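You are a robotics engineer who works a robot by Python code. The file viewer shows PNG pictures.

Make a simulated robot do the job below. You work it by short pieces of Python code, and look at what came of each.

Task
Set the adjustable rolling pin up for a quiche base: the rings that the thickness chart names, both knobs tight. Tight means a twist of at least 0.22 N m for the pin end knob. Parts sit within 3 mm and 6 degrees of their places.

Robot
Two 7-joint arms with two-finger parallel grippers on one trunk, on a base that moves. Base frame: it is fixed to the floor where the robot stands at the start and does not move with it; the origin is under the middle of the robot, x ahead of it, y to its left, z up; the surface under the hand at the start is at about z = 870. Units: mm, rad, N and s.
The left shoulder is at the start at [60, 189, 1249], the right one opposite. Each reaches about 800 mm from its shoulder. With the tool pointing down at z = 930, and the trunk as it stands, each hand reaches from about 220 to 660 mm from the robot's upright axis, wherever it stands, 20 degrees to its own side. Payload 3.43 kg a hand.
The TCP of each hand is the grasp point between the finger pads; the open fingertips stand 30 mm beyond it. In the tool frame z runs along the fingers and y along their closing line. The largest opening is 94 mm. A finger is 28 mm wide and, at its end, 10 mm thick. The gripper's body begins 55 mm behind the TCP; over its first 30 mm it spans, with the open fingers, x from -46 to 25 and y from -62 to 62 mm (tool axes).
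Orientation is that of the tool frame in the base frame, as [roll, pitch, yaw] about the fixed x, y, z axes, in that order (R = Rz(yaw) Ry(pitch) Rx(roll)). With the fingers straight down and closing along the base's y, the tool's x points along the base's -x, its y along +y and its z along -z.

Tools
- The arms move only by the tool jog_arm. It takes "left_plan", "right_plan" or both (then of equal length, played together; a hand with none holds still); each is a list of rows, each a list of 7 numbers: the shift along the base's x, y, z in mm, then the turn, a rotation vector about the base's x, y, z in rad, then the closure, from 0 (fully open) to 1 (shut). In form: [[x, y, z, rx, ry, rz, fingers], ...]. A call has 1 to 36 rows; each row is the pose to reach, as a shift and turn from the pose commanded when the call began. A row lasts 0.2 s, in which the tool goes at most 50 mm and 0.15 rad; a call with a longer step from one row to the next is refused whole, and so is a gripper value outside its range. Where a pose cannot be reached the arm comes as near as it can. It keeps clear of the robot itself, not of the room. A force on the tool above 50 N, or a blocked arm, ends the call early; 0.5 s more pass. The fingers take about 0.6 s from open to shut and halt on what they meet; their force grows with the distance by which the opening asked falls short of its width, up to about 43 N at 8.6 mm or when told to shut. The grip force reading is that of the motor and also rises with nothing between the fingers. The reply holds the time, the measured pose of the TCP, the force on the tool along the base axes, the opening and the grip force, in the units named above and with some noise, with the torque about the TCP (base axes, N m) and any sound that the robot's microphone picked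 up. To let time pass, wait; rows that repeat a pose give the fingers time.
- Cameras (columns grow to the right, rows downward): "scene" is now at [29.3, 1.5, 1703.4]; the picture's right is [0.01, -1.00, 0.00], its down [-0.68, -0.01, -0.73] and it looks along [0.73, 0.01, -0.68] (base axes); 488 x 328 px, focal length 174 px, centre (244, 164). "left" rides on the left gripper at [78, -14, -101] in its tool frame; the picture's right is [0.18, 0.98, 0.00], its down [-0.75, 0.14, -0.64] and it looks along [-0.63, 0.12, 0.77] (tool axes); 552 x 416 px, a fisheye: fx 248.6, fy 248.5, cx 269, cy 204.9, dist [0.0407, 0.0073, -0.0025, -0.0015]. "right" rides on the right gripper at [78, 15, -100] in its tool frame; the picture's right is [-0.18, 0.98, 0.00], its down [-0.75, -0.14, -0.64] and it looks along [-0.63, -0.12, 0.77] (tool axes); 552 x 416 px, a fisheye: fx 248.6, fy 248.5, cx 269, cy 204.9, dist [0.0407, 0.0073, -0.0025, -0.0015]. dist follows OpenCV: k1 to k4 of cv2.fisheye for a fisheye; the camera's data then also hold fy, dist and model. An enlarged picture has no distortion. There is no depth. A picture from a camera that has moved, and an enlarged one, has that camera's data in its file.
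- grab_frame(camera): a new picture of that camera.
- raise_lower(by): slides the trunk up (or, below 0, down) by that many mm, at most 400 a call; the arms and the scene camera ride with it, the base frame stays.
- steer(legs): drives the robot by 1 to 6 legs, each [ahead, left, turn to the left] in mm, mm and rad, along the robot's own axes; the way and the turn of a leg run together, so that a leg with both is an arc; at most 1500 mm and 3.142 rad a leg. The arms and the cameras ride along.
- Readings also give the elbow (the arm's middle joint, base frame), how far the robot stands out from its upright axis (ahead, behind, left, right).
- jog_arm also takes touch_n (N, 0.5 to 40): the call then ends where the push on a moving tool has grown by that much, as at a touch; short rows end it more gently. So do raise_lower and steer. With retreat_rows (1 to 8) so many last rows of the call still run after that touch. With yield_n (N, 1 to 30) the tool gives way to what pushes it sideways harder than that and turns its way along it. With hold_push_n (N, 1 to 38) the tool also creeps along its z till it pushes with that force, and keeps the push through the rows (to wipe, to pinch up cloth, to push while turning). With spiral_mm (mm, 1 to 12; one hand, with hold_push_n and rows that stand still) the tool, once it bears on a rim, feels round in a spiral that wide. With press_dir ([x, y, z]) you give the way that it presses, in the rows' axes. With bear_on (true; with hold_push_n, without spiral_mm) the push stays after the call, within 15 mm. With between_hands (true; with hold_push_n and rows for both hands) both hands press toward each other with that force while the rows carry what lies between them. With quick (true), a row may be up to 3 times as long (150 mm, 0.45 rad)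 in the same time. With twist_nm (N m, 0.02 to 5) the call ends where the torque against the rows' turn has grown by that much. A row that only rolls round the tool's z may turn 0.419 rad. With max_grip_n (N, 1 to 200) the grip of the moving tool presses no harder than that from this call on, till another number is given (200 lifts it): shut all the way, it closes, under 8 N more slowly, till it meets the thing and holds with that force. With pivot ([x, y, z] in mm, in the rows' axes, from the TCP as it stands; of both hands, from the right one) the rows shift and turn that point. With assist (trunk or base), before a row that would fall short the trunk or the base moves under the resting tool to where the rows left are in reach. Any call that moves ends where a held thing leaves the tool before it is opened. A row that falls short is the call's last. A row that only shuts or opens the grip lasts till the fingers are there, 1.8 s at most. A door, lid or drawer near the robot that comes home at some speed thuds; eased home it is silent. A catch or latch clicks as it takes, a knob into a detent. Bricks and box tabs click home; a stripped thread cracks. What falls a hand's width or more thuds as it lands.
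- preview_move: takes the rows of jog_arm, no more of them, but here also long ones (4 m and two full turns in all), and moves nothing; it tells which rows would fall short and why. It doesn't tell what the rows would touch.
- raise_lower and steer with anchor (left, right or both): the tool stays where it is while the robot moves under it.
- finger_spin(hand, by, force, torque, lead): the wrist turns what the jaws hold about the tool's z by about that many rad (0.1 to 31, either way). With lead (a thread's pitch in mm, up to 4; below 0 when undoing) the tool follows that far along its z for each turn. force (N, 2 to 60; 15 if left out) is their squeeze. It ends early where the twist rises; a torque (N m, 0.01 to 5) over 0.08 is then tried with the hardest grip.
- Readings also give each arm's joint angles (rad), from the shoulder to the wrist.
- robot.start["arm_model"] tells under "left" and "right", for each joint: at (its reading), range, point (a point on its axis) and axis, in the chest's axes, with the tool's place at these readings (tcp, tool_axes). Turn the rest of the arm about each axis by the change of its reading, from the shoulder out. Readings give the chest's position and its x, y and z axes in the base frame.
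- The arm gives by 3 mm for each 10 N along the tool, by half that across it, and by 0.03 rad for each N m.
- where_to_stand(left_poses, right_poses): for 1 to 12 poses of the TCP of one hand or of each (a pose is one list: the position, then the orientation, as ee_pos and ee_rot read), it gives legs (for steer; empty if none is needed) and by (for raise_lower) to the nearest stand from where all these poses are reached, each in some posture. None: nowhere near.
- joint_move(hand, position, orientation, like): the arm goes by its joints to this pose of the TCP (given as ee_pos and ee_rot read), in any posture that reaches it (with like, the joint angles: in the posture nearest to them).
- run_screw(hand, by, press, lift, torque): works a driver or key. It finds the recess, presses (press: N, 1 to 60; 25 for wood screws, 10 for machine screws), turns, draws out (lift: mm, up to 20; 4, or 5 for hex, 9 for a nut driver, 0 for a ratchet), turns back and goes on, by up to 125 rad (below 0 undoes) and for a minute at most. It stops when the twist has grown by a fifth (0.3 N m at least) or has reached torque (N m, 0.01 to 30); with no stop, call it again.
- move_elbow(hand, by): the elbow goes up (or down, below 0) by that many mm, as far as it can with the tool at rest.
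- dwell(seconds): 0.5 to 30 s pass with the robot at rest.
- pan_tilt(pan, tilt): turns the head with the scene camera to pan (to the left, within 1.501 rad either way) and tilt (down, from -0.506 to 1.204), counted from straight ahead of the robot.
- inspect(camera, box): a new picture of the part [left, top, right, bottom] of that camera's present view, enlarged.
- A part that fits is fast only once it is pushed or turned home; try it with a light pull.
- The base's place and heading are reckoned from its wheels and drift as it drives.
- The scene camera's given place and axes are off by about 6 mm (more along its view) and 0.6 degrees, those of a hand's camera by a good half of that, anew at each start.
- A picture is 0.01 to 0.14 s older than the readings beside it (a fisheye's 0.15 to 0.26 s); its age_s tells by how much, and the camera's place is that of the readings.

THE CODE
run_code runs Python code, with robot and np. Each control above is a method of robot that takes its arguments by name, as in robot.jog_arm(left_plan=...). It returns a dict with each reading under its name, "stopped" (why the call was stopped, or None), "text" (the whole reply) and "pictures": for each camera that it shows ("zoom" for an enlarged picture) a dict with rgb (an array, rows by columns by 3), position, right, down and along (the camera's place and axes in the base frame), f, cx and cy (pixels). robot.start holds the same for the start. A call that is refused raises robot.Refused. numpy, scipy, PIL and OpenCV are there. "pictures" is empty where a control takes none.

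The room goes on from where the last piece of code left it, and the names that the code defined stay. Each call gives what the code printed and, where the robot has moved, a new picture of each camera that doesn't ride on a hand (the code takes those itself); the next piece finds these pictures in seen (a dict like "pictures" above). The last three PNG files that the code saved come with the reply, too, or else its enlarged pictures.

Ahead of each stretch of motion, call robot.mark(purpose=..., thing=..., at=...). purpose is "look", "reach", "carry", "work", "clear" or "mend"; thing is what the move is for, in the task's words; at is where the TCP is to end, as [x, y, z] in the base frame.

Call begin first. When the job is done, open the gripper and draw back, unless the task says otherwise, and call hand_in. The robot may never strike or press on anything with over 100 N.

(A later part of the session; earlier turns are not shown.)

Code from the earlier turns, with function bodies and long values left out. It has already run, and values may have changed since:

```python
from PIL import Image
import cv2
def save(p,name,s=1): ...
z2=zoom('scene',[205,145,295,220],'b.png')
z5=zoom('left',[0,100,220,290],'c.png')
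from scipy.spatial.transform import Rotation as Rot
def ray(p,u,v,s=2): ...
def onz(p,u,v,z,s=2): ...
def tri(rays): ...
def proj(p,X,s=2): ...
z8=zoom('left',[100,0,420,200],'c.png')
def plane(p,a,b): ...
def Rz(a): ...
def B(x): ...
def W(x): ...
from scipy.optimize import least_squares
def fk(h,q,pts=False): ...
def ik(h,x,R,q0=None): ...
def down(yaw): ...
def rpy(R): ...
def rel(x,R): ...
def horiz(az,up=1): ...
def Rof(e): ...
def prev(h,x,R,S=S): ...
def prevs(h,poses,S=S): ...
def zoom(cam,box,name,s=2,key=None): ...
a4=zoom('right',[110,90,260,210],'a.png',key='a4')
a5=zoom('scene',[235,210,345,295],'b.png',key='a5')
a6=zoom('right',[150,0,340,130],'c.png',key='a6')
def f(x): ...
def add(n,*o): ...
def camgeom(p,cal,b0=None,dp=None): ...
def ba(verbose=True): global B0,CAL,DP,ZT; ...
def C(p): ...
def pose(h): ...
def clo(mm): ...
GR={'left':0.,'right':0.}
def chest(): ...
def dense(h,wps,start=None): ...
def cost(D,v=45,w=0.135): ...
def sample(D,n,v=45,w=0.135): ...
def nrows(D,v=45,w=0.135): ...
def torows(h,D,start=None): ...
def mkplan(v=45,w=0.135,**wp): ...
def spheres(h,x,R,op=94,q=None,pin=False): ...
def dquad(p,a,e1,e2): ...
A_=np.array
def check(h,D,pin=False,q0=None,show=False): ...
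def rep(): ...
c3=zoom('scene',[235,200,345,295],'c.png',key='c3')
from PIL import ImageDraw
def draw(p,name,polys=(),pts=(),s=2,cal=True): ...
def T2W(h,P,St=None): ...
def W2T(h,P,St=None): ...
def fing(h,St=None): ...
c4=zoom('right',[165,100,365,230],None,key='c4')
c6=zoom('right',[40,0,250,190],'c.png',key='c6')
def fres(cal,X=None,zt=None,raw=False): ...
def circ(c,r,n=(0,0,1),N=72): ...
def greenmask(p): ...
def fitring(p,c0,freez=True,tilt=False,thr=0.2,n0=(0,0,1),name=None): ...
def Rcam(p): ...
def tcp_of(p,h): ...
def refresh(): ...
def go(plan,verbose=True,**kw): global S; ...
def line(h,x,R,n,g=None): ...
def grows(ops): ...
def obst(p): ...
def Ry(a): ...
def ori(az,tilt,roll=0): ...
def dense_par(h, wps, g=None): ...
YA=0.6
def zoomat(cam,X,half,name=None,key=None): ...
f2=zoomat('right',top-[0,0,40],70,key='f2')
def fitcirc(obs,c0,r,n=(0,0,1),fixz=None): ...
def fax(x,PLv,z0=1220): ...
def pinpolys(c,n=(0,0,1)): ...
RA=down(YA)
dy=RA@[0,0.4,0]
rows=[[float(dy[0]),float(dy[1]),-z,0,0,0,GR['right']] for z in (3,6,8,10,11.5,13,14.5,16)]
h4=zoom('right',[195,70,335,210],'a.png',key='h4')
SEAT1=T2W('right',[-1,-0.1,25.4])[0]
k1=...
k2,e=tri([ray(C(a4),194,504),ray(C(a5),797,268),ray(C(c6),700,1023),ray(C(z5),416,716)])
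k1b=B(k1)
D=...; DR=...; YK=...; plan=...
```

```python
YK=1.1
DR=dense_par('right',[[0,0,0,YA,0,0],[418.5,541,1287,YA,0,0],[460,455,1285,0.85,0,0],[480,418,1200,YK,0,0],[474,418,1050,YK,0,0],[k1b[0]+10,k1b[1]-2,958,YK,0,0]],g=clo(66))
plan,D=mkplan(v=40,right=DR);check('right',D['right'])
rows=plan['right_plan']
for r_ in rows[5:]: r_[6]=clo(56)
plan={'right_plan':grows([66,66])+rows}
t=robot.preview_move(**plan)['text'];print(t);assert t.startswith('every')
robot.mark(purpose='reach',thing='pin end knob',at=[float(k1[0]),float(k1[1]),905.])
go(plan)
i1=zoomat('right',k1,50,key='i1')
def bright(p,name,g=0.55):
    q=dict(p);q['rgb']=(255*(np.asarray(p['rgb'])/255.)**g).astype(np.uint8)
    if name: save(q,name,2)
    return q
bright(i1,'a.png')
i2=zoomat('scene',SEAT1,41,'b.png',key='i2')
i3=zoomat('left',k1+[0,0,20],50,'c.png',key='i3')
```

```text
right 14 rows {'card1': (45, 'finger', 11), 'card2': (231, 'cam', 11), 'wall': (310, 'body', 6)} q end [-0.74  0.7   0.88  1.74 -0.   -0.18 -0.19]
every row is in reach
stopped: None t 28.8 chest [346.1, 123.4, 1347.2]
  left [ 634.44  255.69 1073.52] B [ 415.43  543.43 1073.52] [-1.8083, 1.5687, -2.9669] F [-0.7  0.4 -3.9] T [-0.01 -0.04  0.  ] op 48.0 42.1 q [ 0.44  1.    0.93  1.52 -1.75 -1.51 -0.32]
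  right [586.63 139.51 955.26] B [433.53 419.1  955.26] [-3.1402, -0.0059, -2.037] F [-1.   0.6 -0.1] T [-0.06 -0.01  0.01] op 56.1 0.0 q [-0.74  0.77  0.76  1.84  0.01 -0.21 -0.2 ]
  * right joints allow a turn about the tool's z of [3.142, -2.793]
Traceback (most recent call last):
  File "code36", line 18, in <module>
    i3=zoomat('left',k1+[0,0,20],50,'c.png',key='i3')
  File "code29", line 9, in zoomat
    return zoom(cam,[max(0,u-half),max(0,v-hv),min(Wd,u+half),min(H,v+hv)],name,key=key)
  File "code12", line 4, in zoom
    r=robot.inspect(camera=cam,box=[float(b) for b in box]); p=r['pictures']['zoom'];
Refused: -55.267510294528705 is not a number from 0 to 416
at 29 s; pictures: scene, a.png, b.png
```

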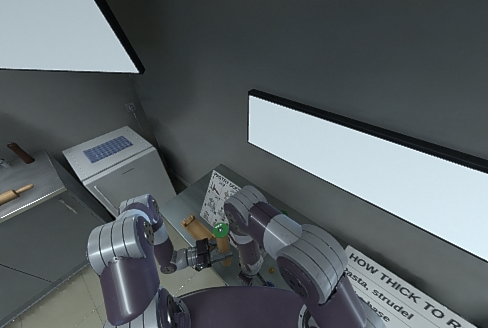

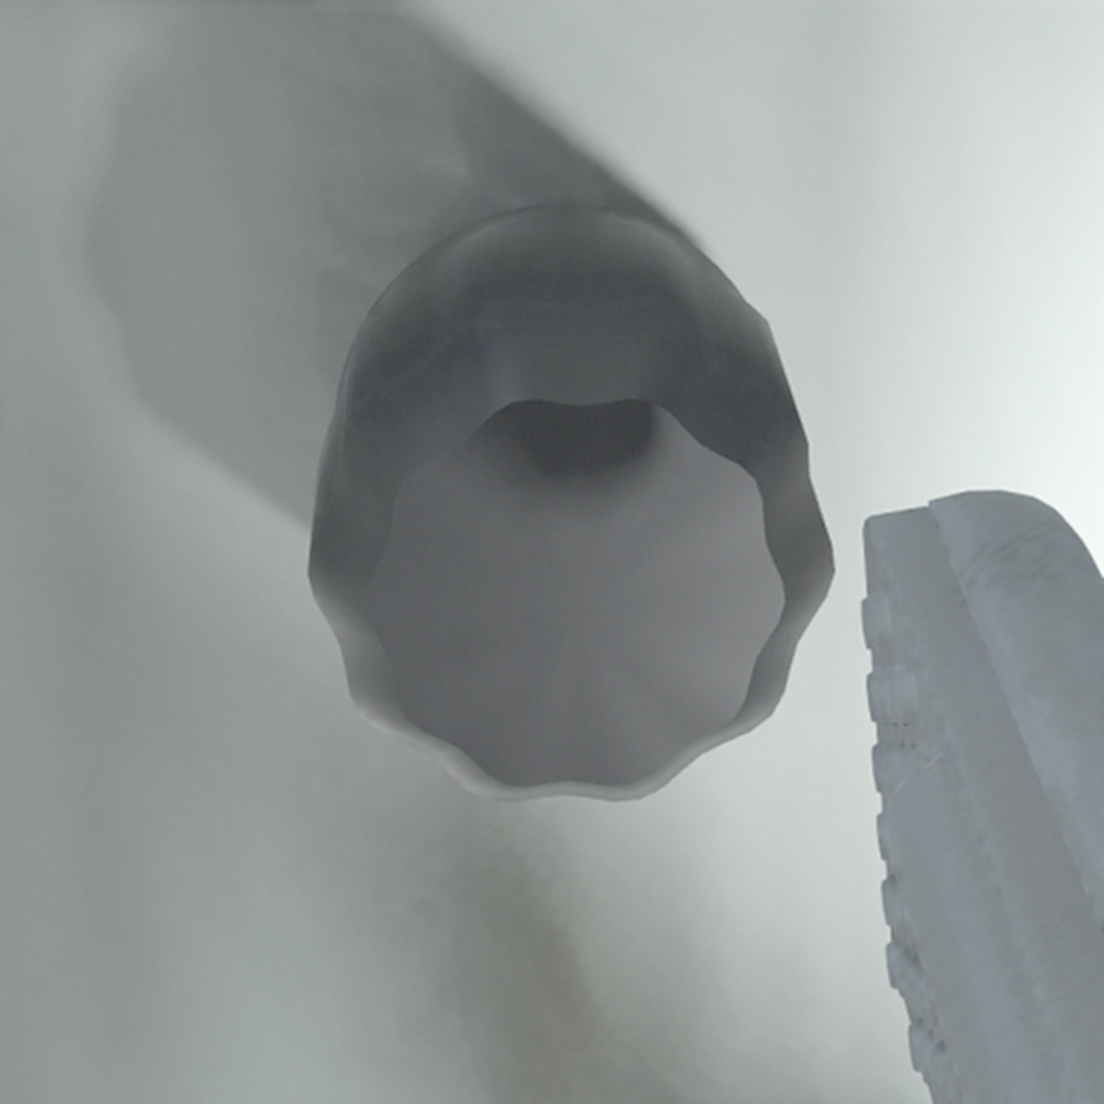

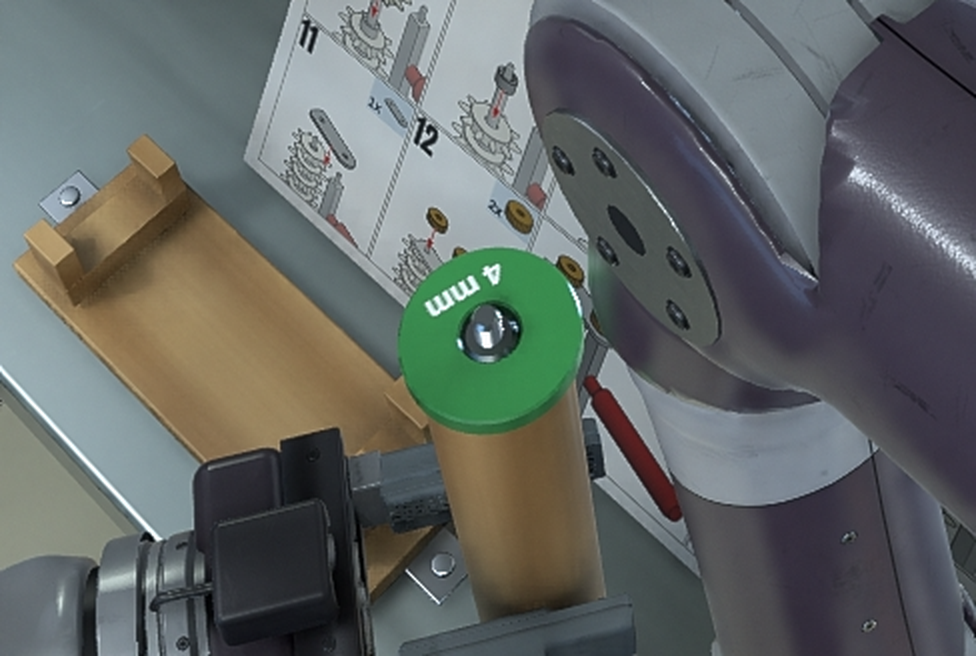

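```python
def fitknob(p,toplobes,outer,base,c0,zt=None,dims=None):
    q=C(p)
    def un(x):
        d=dims if dims is not None else x[4:9];return A_([x[0],x[1],x[2] if zt is None else zt]),x[3],d
    def lobes(c,ph,r,h): a=ph+np.arange(10)*np.pi/5;return c+np.stack([r*np.cos(a),r*np.sin(a),np.full(10,h)],1)
    def f(x):
        c,ph,(rb,R,h1,rt,h2)=un(x);res=[]
        for pts,L in ((toplobes,lobes(c,ph,rt,h2)),(outer,lobes(c,ph,R,h1))):
            uv=proj(q,L);cc=uv.mean(0)
            for pt in pts:
                e=uv-pt;j=np.argmin((e**2).sum(1));nr=(uv[j]-cc)/np.linalg.norm(uv[j]-cc);res+=[e[j]@nr,0.3*(e[j][0]*nr[1]-e[j][1]*nr[0])]
        for u,v in base:
            P=onz(q,u,v,c[2]);res.append((np.linalg.norm(P-c)-rb)*2*p['f']/np.linalg.norm(P-q['position']))
        return res
    best=min((least_squares(f,[c0[0],c0[1],c0[2],ph,15,17,22,13,25]) for ph in (0,.2,.4)),key=lambda s:s.cost)
    c,ph,d=un(best.x);return c,ph%(np.pi/5),A_(d),float(np.sqrt(np.mean(best.fun**2)))
kc,ph,KD,e=fitknob(i1,[(785,600),(757,480),(655,401),(520,402),(403,482),(370,598),(408,722),(505,783),(635,785),(737,718)],
   [(834,571),(808,445),(308,570),(355,708),(490,798),(640,798),(773,717)],[(568,202),(450,237),(372,312),(680,230),(748,300)],[k1[0],k1[1],869.7],zt=869.7)
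print(kc,B(kc),ph,KD,e,W2T('right',kc))
def knobpolys(c,n=(0,0,1)):
    n=A_(n,float);return [circ(c,KD[0],n),circ(c+KD[2]*n,KD[1],n),circ(c+KD[4]*n,KD[3],n)]
draw(bright(i1,None),'a.png',knobpolys(kc))
# ribs on the fingers
for uv,y in (((135,620),-38.3),((222,797),-38.3),((950,477),38.3)):
    o,d=ray(C(c4),*uv);St=c4['S'];ot=W2T('right',o,St);dt=d@Rof(St['right_ee_rot']);print(ot+dt*(y*0.95-ot[1])/dt[1])
print(fitring(i2,SEAT1,False))
```

```text
[575.26 145.87 869.7 ] [420.51 418.78 869.7 ] 0.5957910840274474 [16.35 17.02 24.38 13.45 28.67] 2.166531695026899 [-1.07 13.13 85.54]
[ 12.03 -36.38   4.43]
[-10.09 -36.38   4.42]
[16.34 36.38 -2.15]
(array([ 635.65,  253.42, 1228.4 ]), array([0., 0., 1.]), 0.3835746860635201)
at 29 s; pictures: a.png
```

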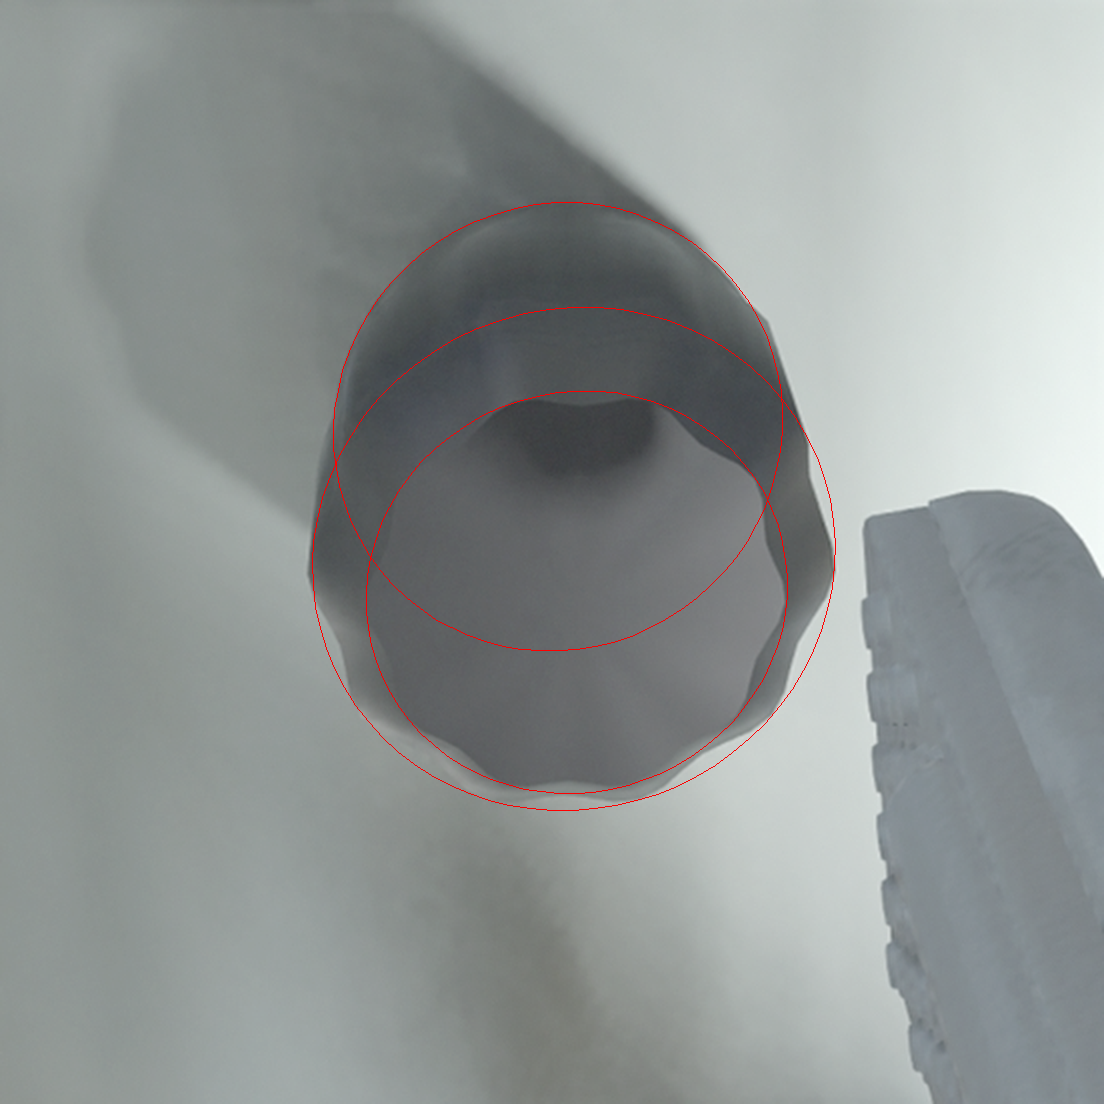

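```python
YK=1.223
plan,D=mkplan(v=22,right=[(A_([kc[0]+1,kc[1]-1,932]),down(1.2)),(A_([kc[0],kc[1],906.7]),down(YK),clo(50))])
t=robot.preview_move(**plan)['text'];print(t);assert t.startswith('every')
go(plan)
KBOX=[210,115,320,225]
j1=zoom('right',KBOX,None,key='j1');draw(bright(j1,None),'a.png',knobpolys(T2W('right',[0,0,37])[0]))
```

```text
every row is in reach
stopped: None t 30.1 chest [346.0, 123.4, 1347.2]
  left [ 634.34  255.8  1073.53] B [ 415.29  543.47 1073.53] [-1.7646, 1.5688, -2.9232] F [ 0.2  0.1 -4.1] T [-0.03 -0.05  0.01] op 48.0 42.7 q [ 0.44  1.    0.93  1.52 -1.75 -1.51 -0.32]
  right [573.45 145.01 907.6 ] B [419.39 417.12 907.6 ] [3.1383, 0.0057, -1.9214] F [0.4 0.9 0.4] T [ 0.    0.   -0.01] op 49.4 0.1 q [-0.79  0.93  0.79  1.69 -0.02 -0.28 -0.25]
  * right joints allow a turn about the tool's z of [3.142, -2.618]
at 30 s; pictures: scene, a.png
```

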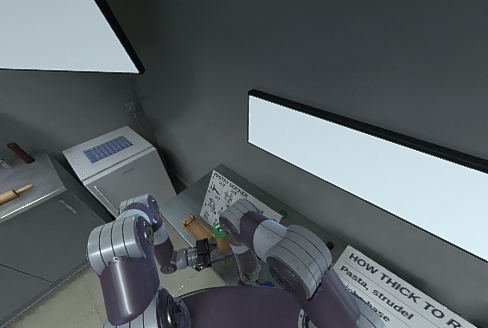

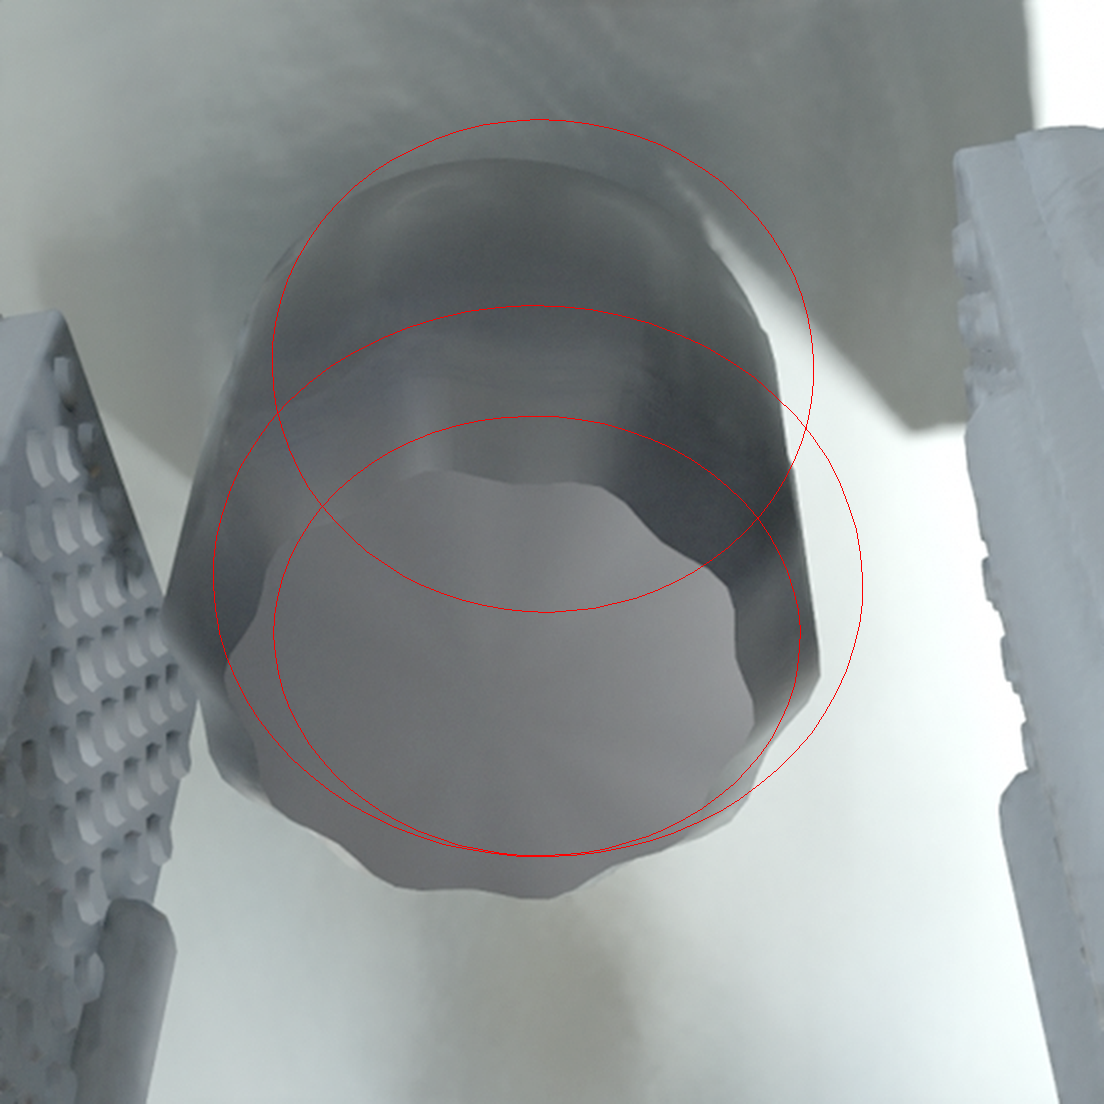

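```python
tl=[(435,470),(600,484),(728,585),(754,725),(690,835),(545,898),(395,886),(268,800),(226,675),(280,540)];ou=[(820,675),(733,820),(222,775),(162,610)];ba_=[(500,158),(400,178),(335,210),(600,178),(660,210)]
c,ph2,_,e=fitknob(j1,tl,ou,ba_,kc,dims=KD);print(W2T('right',c),ph2,e,c)
for zt in (868,869.7,871.5):
    c_,ph2,d_,e=fitknob(j1,tl,ou,ba_,kc,zt=zt);print(W2T('right',c_),ph2,d_,e,c_)
```

```text
[-0.67 -2.44 34.27] 0.60490929002494 2.0077411562007983 [575.93 145.03 873.33]
[-2.94 -3.04 39.61] 0.6051215281232195 [16.42 17.87 25.61 13.95 30.58] 1.3946045585196647 [577.27 146.98 868.  ]
[-2.05 -2.81 37.91] 0.6051215323497344 [16.21 17.64 25.28 13.78 30.19] 1.3946045585195697 [576.75 146.22 869.7 ]
[-1.11 -2.56 36.1 ] 0.6051215274625934 [15.98 17.39 24.93 13.58 29.77] 1.3946045585195928 [576.19 145.41 871.5 ]
at 30 s; pictures: none, as the robot has not moved
```

```python
d=pose('right')[1]@[-1.0,-2.5,0];d=[float(d[0]),float(d[1]),0.5]
go(dict(right_plan=[d+[0,0,0,clo(o)] for o in (46,42,36,31,27,27)]))
j2=zoom('right',KBOX,None,key='j2');draw(bright(j2,None),'a.png',knobpolys(T2W('right',[0,0,35.5])[0])+fing('right'))
```

```text
stopped: None t 31.9 chest [346.1, 123.3, 1347.2]
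  left [ 634.55  255.69 1073.52] B [ 415.52  543.48 1073.52] [-1.8315, 1.5687, -2.9901] F [ 0.1 -0.8 -3.8] T [-0.01 -0.02  0.  ] op 48.0 42.5 q [ 0.44  1.    0.93  1.52 -1.75 -1.51 -0.32]
  right [576.44 146.86 910.04] B [421.02 420.23 910.04] [-3.1402, 0.0028, -1.9193] F [ 0.3 -0.2  0.2] T [ 0.02  0.02 -0.03] op 32.6 26.0 q [-0.79  0.93  0.78  1.69  0.   -0.27 -0.27]
  * left_mean force [-0.05, 0.17, -3.98]
  * right_mean force [0.02, -0.1, 0.26]
  * right joints allow a turn about the tool's z of [3.142, -2.618]
at 32 s; pictures: scene, a.png
```

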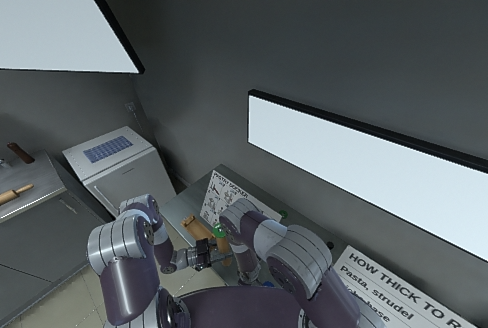

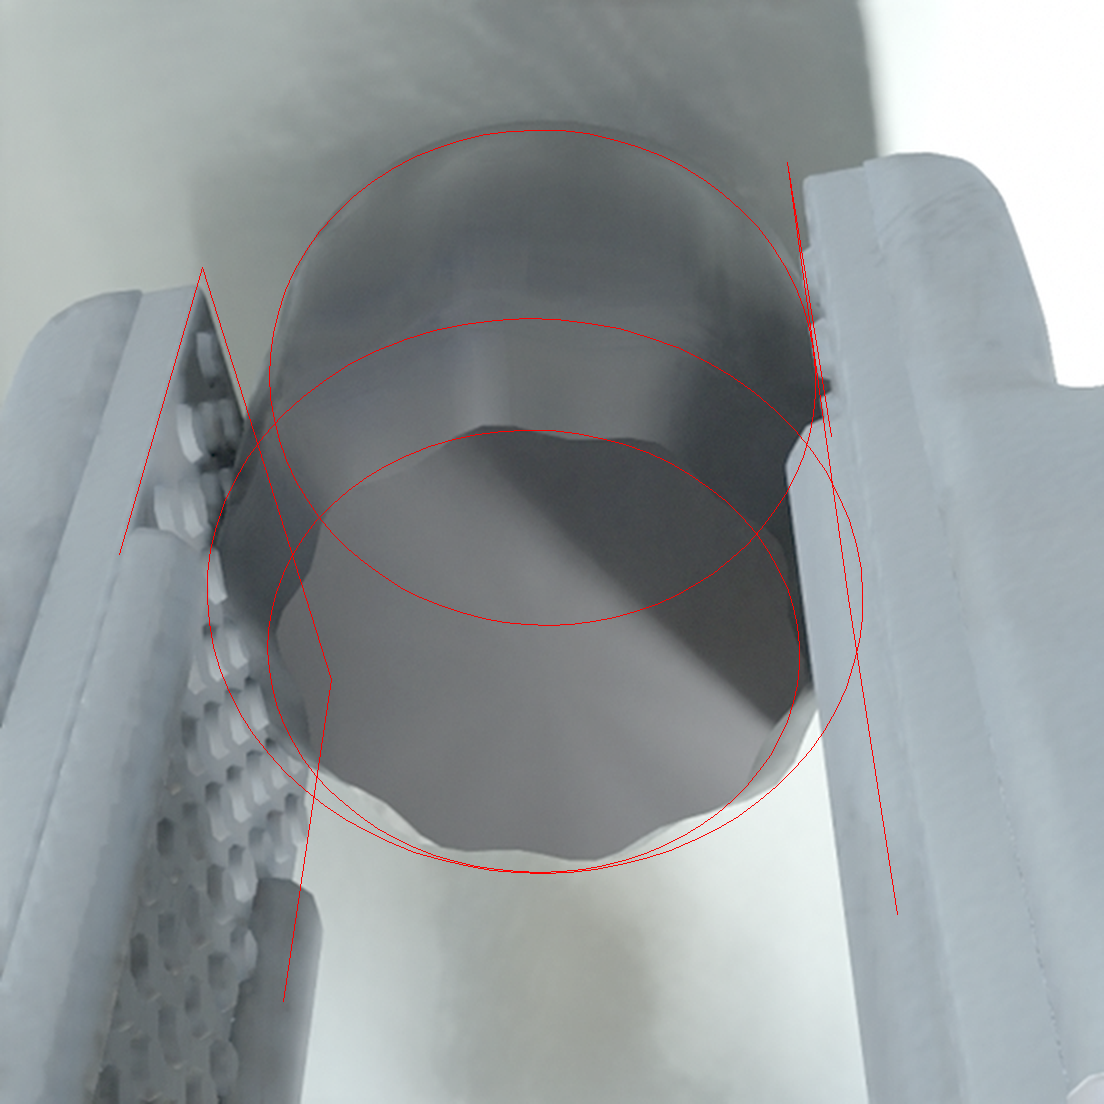

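```python
def ortho(p,c,half=25,res=20,g=0.6):
    q=C(p);n=int(2*half*res);a=(np.arange(n)-n/2)/res;X,Y=np.meshgrid(a,a);P=A_(c)+np.stack([X.ravel(),-Y.ravel(),0*X.ravel()],1)
    uv=proj(q,P,1).astype(np.float32).reshape(n,n,2);im=cv2.remap(np.asarray(p['rgb']).astype(np.uint8),uv[...,0],uv[...,1],cv2.INTER_CUBIC)
    return (255*(im/255.)**g).astype(np.uint8)
c0=onz(C(a6),972,227,894.3)
im=ortho(a6,c0);Image.fromarray(im).save('a.png')
tl2=[(490,425),(650,441),(778,545),(735,800),(592,861),(442,847),(276,630),(328,497)]
for sc in (1,17.5/17,18/17):
    c,ph2,_,e=fitknob(j2,tl2,[(775,778),(592,873),(425,855)],[(545,120),(440,143),(350,203),(650,140),(720,180)],kc,dims=A_([15.62,17.0,24.36,13.28,29.1])*sc);print(W2T('right',c),ph2,e)
```

```text
[ 1.72  0.7  33.85] 0.6073439840618182 3.3123660389629204
[-0.17  0.27 37.58] 0.6073439669397426 3.3123660389903136
[-2.06 -0.16 41.31] 0.607344022125905 3.312366039153901
at 32 s; pictures: a.png
```

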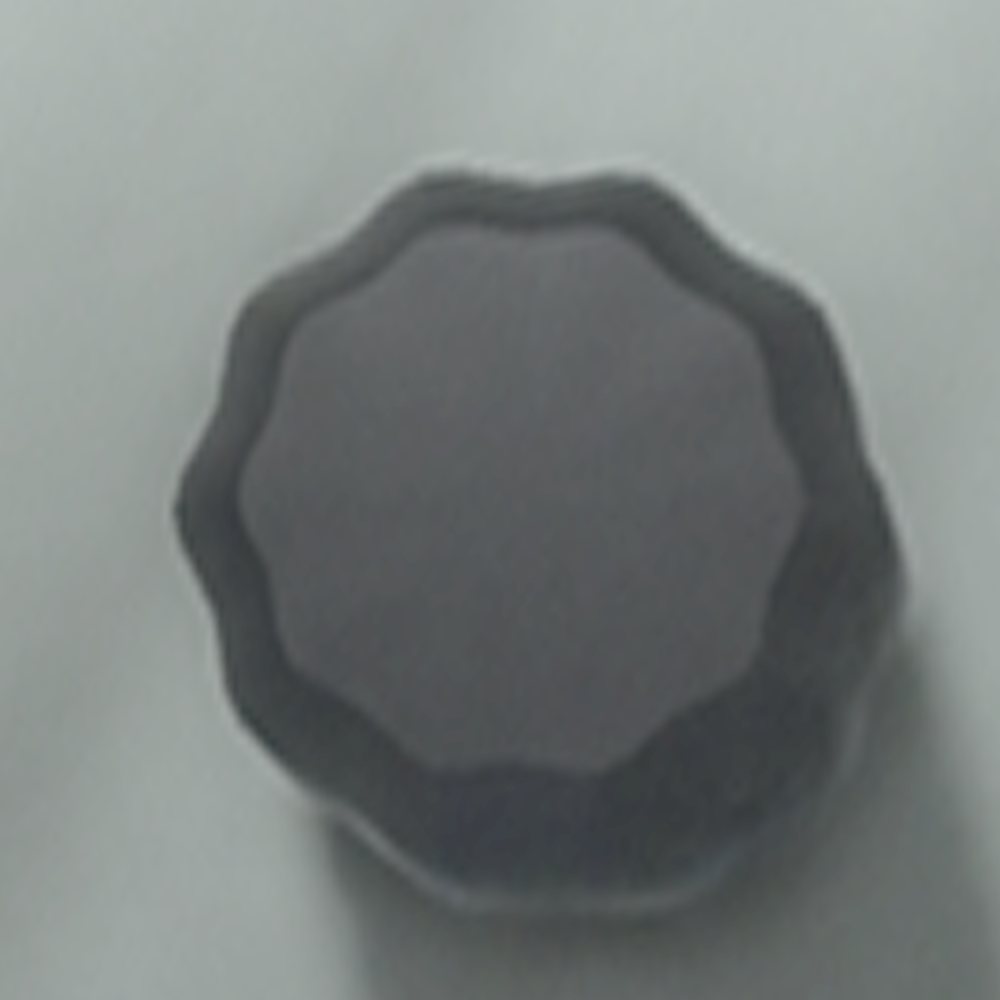

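```python
KD=A_([15.62,17.0,24.36,13.28,29.1])*1.054
koff=A_([-1.7,-0.15,0])
YS=1.223
tb=B(A_([636.2,253.6,1296])-down(YS)@koff)
DR=dense_par('right',[[0,0,0,YK,0,0],[432,419,960,YK,0,0],[474,418,1050,YK,0,0],[480,418,1200,YK,0,0],[460,455,1293,YS,0,0],[tb[0],tb[1],1296,YS,0,0]])
plan,D=mkplan(v=40,right=DR);check('right',D['right'])
t=robot.preview_move(**plan)['text'];print(t);assert t.startswith('every')
robot.mark(purpose='carry',thing='pin end knob',at=[636.,252.,1279.])
go(plan)
m1=zoom('right',[195,70,335,210],None,key='m1')
def ringpolys(c,n=(0,0,1)):
    n=A_(n,float);return [circ(c-.5*n,26,n),circ(c-6.3*n,26,n)]
draw(bright(m1,None,0.8),'a.png',ringpolys(SEAT1)+knobpolys(T2W('right',[-1.7,-.15,40.7])[0]))
```

```text
right 15 rows {'card1': (46, 'finger', 0), 'card2': (217, 'cam', 0), 'wall': (312, 'body', 8)} q end [-0.82  0.23  0.16  1.83  0.    0.93 -0.23]
every row is in reach
stopped: None t 36.0 chest [345.9, 123.0, 1347.2]
  left [ 634.43  255.47 1073.61] B [ 415.53  543.24 1073.61] [-1.9083, 1.5688, -3.0669] F [-0.9  0.  -3.9] T [-0.01 -0.03 -0.02] op 48.0 42.4 q [ 0.44  1.    0.93  1.52 -1.75 -1.51 -0.32]
  right [ 637.25  255.54 1295.54] B [ 417.92  544.73 1295.54] [3.1379, 0.0025, -1.9207] F [-0.3  0.1  0.2] T [ 0.03  0.01 -0.02] op 32.6 25.9 q [-0.82  0.23  0.16  1.82  0.01  0.93 -0.23]
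  * right joints allow a turn about the tool's z of [3.142, -2.793]
at 36 s; pictures: scene, a.png
```

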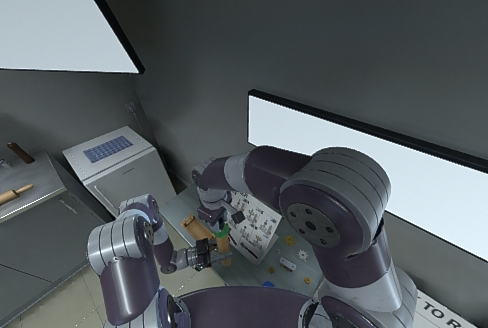

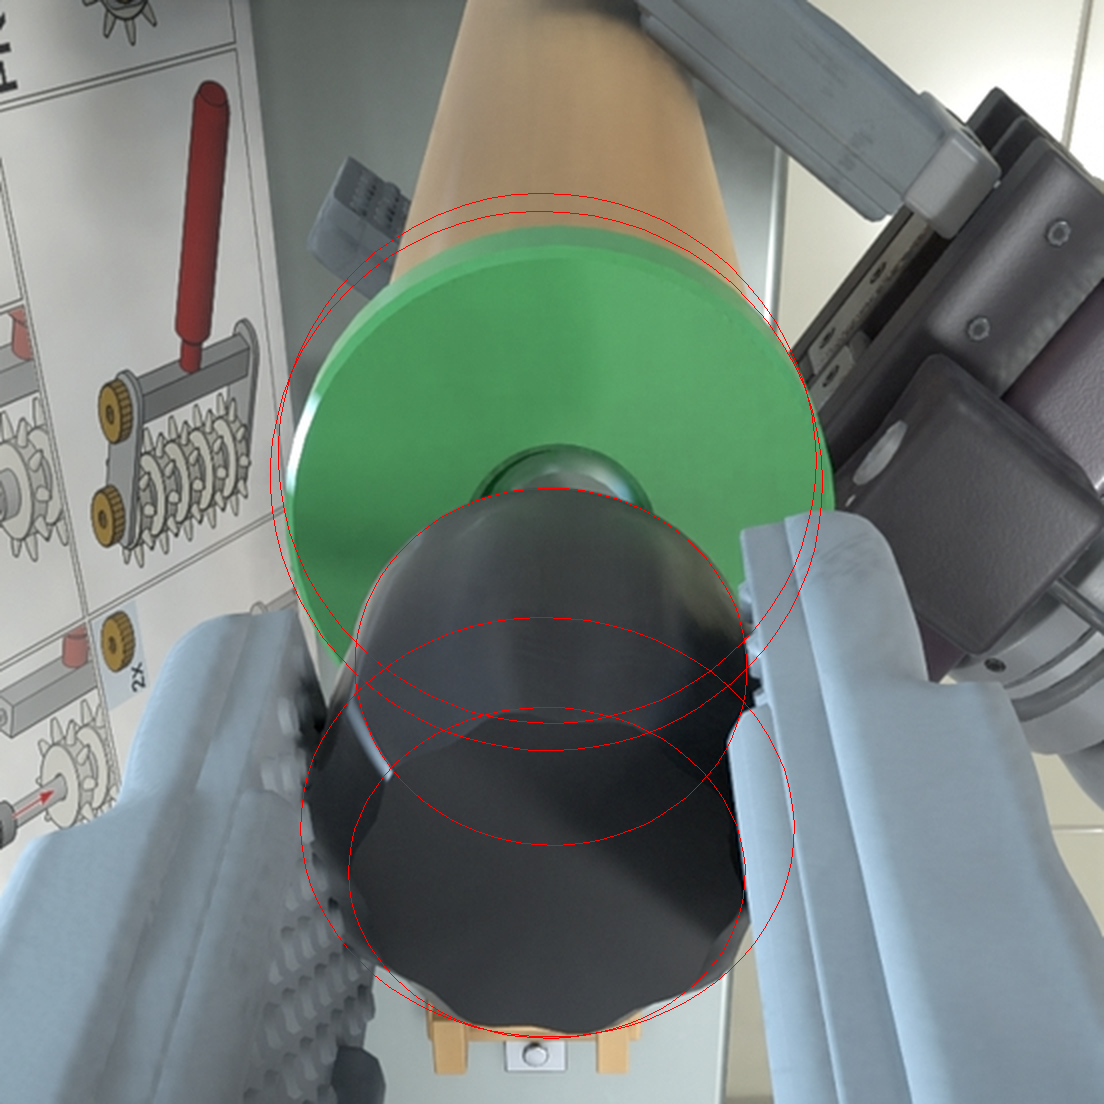

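```python
from scipy.ndimage import map_coordinates, gaussian_filter1d
from scipy.spatial import ConvexHull
def snapring(p,c0,n=(0,0,1),t=7.0,name=None,win=(14,6,4),skip=lambda u,v:False,fixz=False):
    q=C(p);n=A_(n,float);c=A_(c0,float);im=np.asarray(p['rgb']).astype(float);gm=greenmask(p);o=q['position']
    smp=lambda I,P:map_coordinates(I,[(P[:,1]+.5)/2-.5,(P[:,0]+.5)/2-.5],order=1,mode='nearest')
    for w in win:
        uv=np.vstack([proj(q,circ(c-h*n,26,n,120)) for h in (0.6,t-0.6)]);hp=uv[ConvexHull(uv).vertices];E=[]
        for i,pt in enumerate(hp):
            tg=hp[(i+1)%len(hp)]-hp[i-1];nr=A_([tg[1],-tg[0]]);nr/=np.linalg.norm(nr)+1e-9
            if nr@(pt-hp.mean(0))<0: nr=-nr
            if skip(*pt): continue
            s=np.arange(-w-3,w+3.01,.25);P=pt+np.outer(s,nr)
            G=np.sqrt(sum(gaussian_filter1d(smp(im[...,k],P),5,order=1)**2 for k in range(3)));G[abs(s)>w]=0;j=np.argmax(G)
            if smp(gm,A_([P[j]-6*nr]))[0]>0.2 and smp(gm,A_([P[j]+7*nr]))[0]<0.2: E.append(P[j])
        d=A_([ray(q,u,v)[1] for u,v in E]);z0=c[2]
        def f(x):
            x=A_([x[0],x[1],z0]) if fixz else x
            return np.min([np.linalg.norm(o+d*(((x-h*n-o)@n)/(d@n))[:,None]-(x-h*n),axis=1) for h in np.linspace(0.6,t-.6,7)],0)-26
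        s=least_squares(f,c,loss='cauchy',f_scale=0.05*w/2);c=s.x
    if name:
        draw(p,name,[circ(c-.6*n,26,n),circ(c-(t-.6)*n,26,n),circ(c-.7*n,8.4,n)]);I=Image.open(name);dd=ImageDraw.Draw(I)
        for u,v in E: dd.ellipse([u-1.5,v-1.5,u+1.5,v+1.5],fill=(255,255,0))
        I.save(name)
    return c,len(E),float(np.median(abs(s.fun)))
for t in (6,6.5,7,7.5):
    c,nE,e=snapring(h4,SEAT1,t=t,skip=lambda u,v:u>850);print(t,W2T('right',c,h4['S']),nE,e)
c,e=fitcirc([(m1,[(284,510),(297,600),(335,662),(834,505),(560,246)])],SEAT1,26);print(W2T('right',c),e)
c,nE,e=snapring(m1,c+[0,0,.6],name='a.png',skip=lambda u,v:v>650 or (u>600 and v>500));print(c,W2T('right',c),nE,e)
m2=zoomat('scene',SEAT1,41,key='m2');draw(m2,'b.png',ringpolys(A_([635.65,253.42,1228.4]))+knobpolys(T2W('right',[-1.7,-.15,40.7])[0]))
```

```text
6 [-0.54 -0.03 24.41] 103 0.08289647763003316
6.5 [-0.76 -0.09 24.66] 101 0.06529982252180844
7 [-1.   -0.14 24.95] 104 0.04121722957346563
7.5 [-1.2  -0.19 25.18] 105 0.032746283104916785
[-0.36  0.5  66.31] 0.25401191013643043
[ 636.67  256.3  1229.43] [-0.34  0.56 66.11] 62 0.017650536661998117
at 36 s; pictures: a.png, b.png
```

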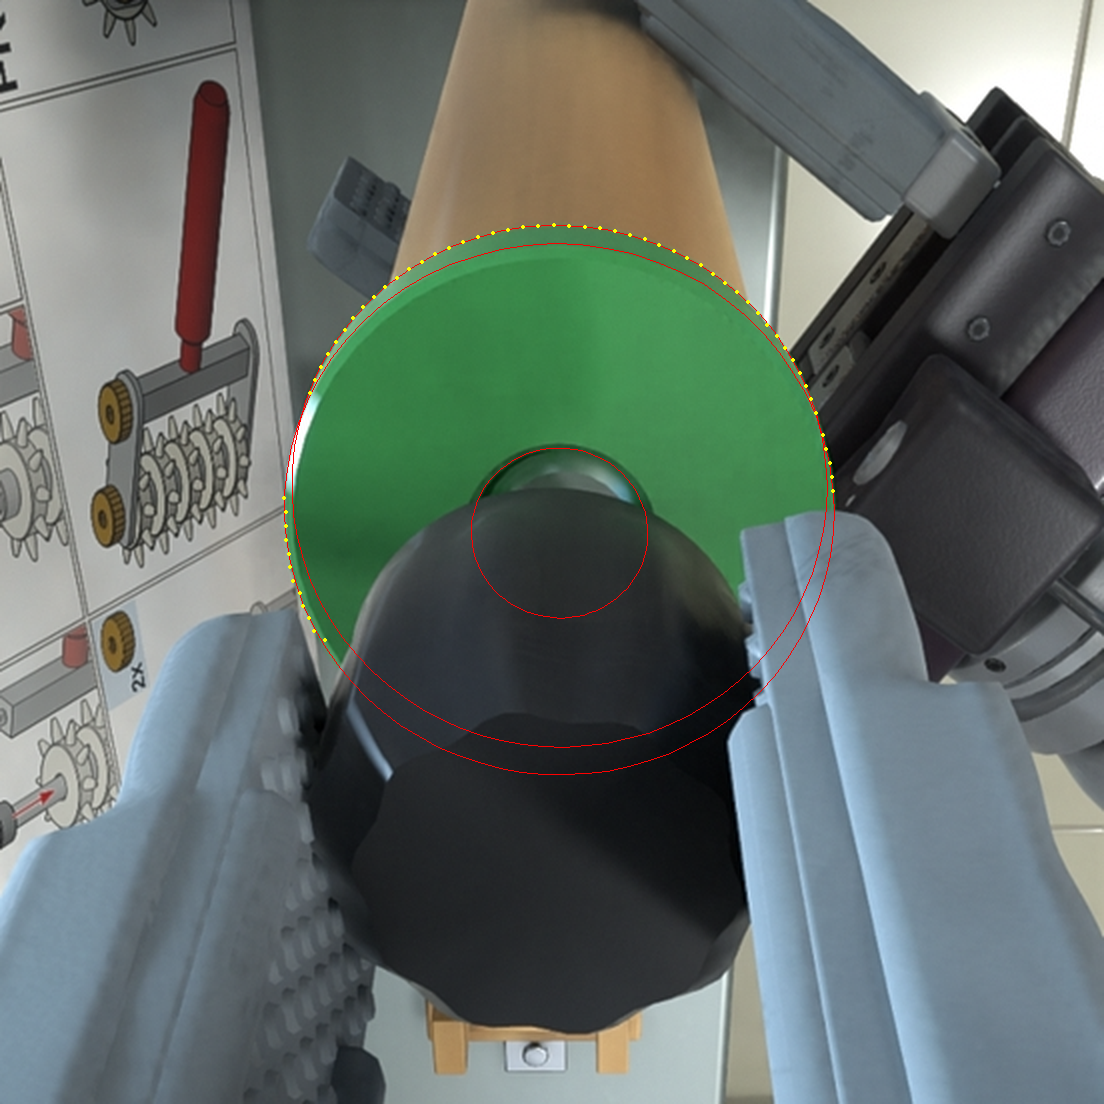

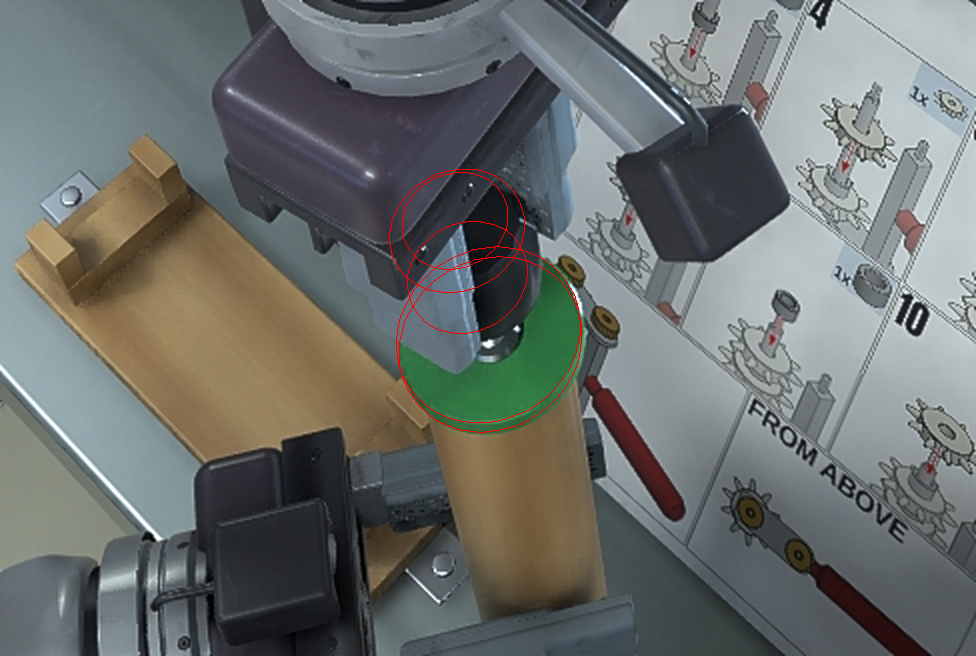

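```python
d=pose('right')[1]@[1.3,0.85,0];rv=Rot.from_matrix(down(YS)@pose('right')[1].T).as_rotvec()
rows=[[float(d[0]),float(d[1]),-z]+[float(v) for v in rv]+[GR['right']] for z in (5,10,13,15,16.5,18,19.5,21,22.5,24,25.5)]
go(dict(right_plan=rows),touch_n=3)
m3=zoom('right',[195,70,335,210],None,key='m3')
c,nE,e=snapring(m3,A_([636.6,255.5,1229]),name='a.png',win=(24,8,4),skip=lambda u,v:v>600 or (u>600 and v>500));print(c,W2T('right',c),nE,e)
m4=zoomat('scene',SEAT1,41,'b.png',key='m4')
```

```text
stopped: stopped in row 7 (right hand): the force on the tool changed by as much as was asked; the commanded pose now lies on the row's line, as far along as the tool got t 37.9 chest [346.0, 123.3, 1347.2]
  left [ 635.22  254.17 1073.6 ] B [ 416.87  542.52 1073.6 ] [-2.6642, 1.5636, 2.4614] F [-0.2 -0.2 -4.7] T [-0.02 -0.01  0.01] op 48.0 42.5 q [ 0.44  1.    0.93  1.52 -1.75 -1.5  -0.31]
  right [ 635.25  251.63 1280.16] B [ 418.2   540.35 1280.16] [3.1368, 0.0003, -1.9219] F [-0.9  0.5  0.1] T [-0.02  0.02 -0.01] op 32.6 26.1 q [-0.82  0.24  0.19  1.84  0.01  0.87 -0.24]
  * right joints allow a turn about the tool's z of [3.142, -2.793]
  * stopped in row 7 (right hand) the force on the tool changed by as much as was asked; the commanded pose now lies on the row's line, as far along as the tool got
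[ 635.95  253.97 1228.14] [-2.42 -0.1  52.01] 47 0.01525753285699949
at 38 s; pictures: scene, a.png, b.png
```

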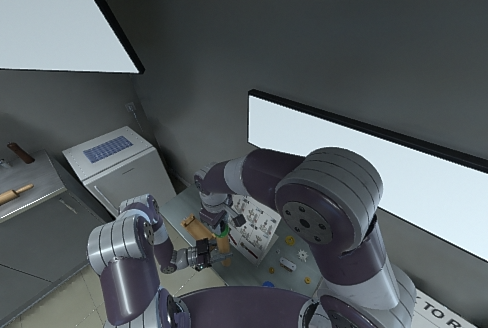

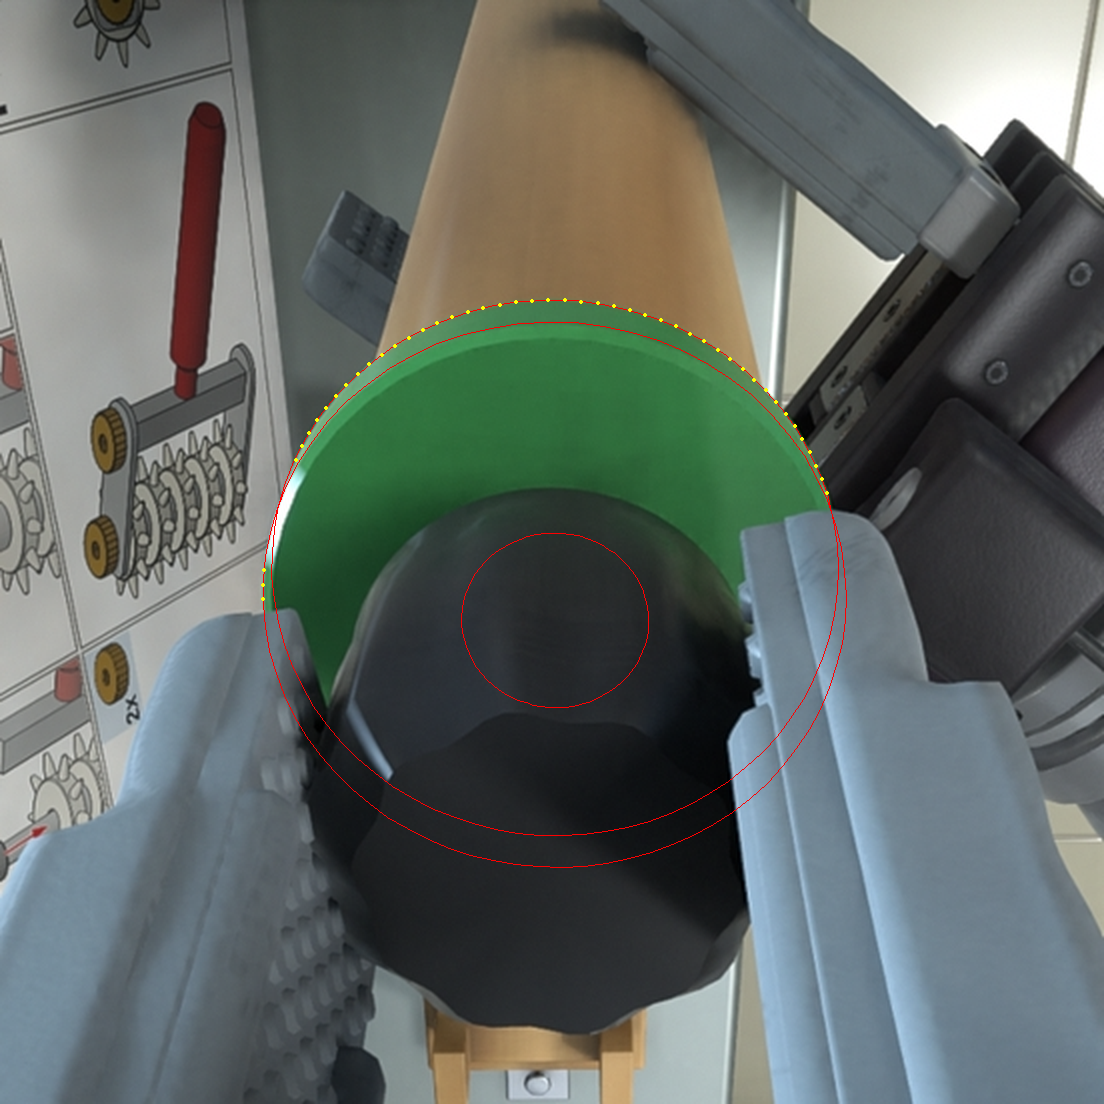

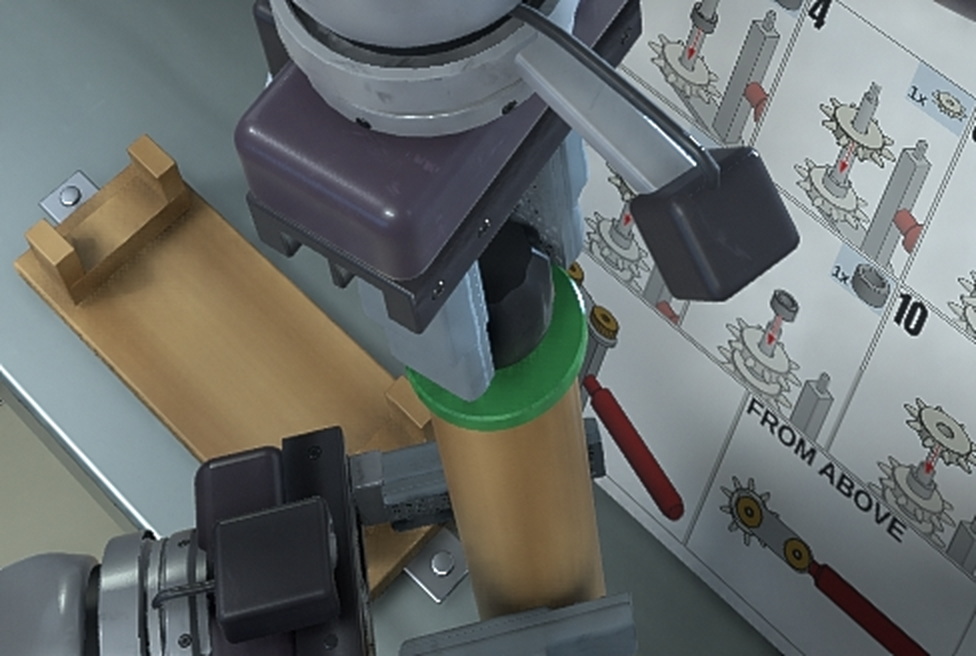

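```python
def turnrows(a,n,koff,dz=0,g=None,d0=(0,0,0),lead=1):
    x0,R0=pose('right');k=R0@A_(koff,float);rows=[[float(v) for v in d0]+[0,0,0,GR['right'] if g is None else g] for _ in range(lead)]
    for t in np.arange(1,n+1)/n:
        d=k-Rz(-a*t)@k+[0,0,dz*t]+A_(d0);rows.append([float(v) for v in d]+[0,0,float(-a*t),GR['right'] if g is None else g])
    return rows
rows=turnrows(2.8,11,[-1.3,-0.1,0],d0=pose('right')[1]@[-0.5,0.1,0],lead=2)
t=robot.preview_move(right_plan=rows)['text'];print(t);assert t.startswith('every')
robot.mark(purpose='work',thing='pin end knob',at=[636.,253.,1269.])
go(dict(right_plan=rows),hold_push_n=5,twist_nm=0.2)
def lookring(name,key=None):
    p=zoom('right',[195,70,335,210],None,key=key);x,R=pose('right')
    c,nE,e=snapring(p,T2W('right',[-1,0,x[2]-SEAT[2]])[0],name=name,win=(30,10,4),skip=lambda u,v:v>600 or (u>600 and v>490));print('ring',c,'tool',W2T('right',c),nE,e);return p,c
SEAT=SEAT1
m5,c=lookring('a.png')
m6=zoomat('scene',SEAT1,41,'b.png')
```

```text
every row is in reach
stopped: None t 41.0 chest [346.0, 123.2, 1347.2]
  left [ 635.5   255.95 1072.1 ] B [ 416.2   544.19 1072.1 ] [-2.1331, 1.5663, 2.9922] F [ 0.8  0.5 -8.8] T [-0.04 -0.1  -0.03] op 48.3 42.1 q [ 0.44  1.01  0.93  1.52 -1.75 -1.51 -0.31]
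  right [ 635.55  255.   1274.69] B [ 416.73  543.39 1274.69] [-3.1338, 0.0022, 1.5635] F [-0.9  0.1  4. ] T [-0.02  0.29  0.04] op 32.6 26.0 q [-0.83  0.24  0.22  1.81  0.    0.87  2.57]
  * right joints allow a turn about the tool's z of [0.349, -5.585]
ring [ 635.41  252.35 1227.88] tool [-2.55  0.25 46.82] 45 0.02180724651747923
at 41 s; pictures: scene, a.png, b.png
```

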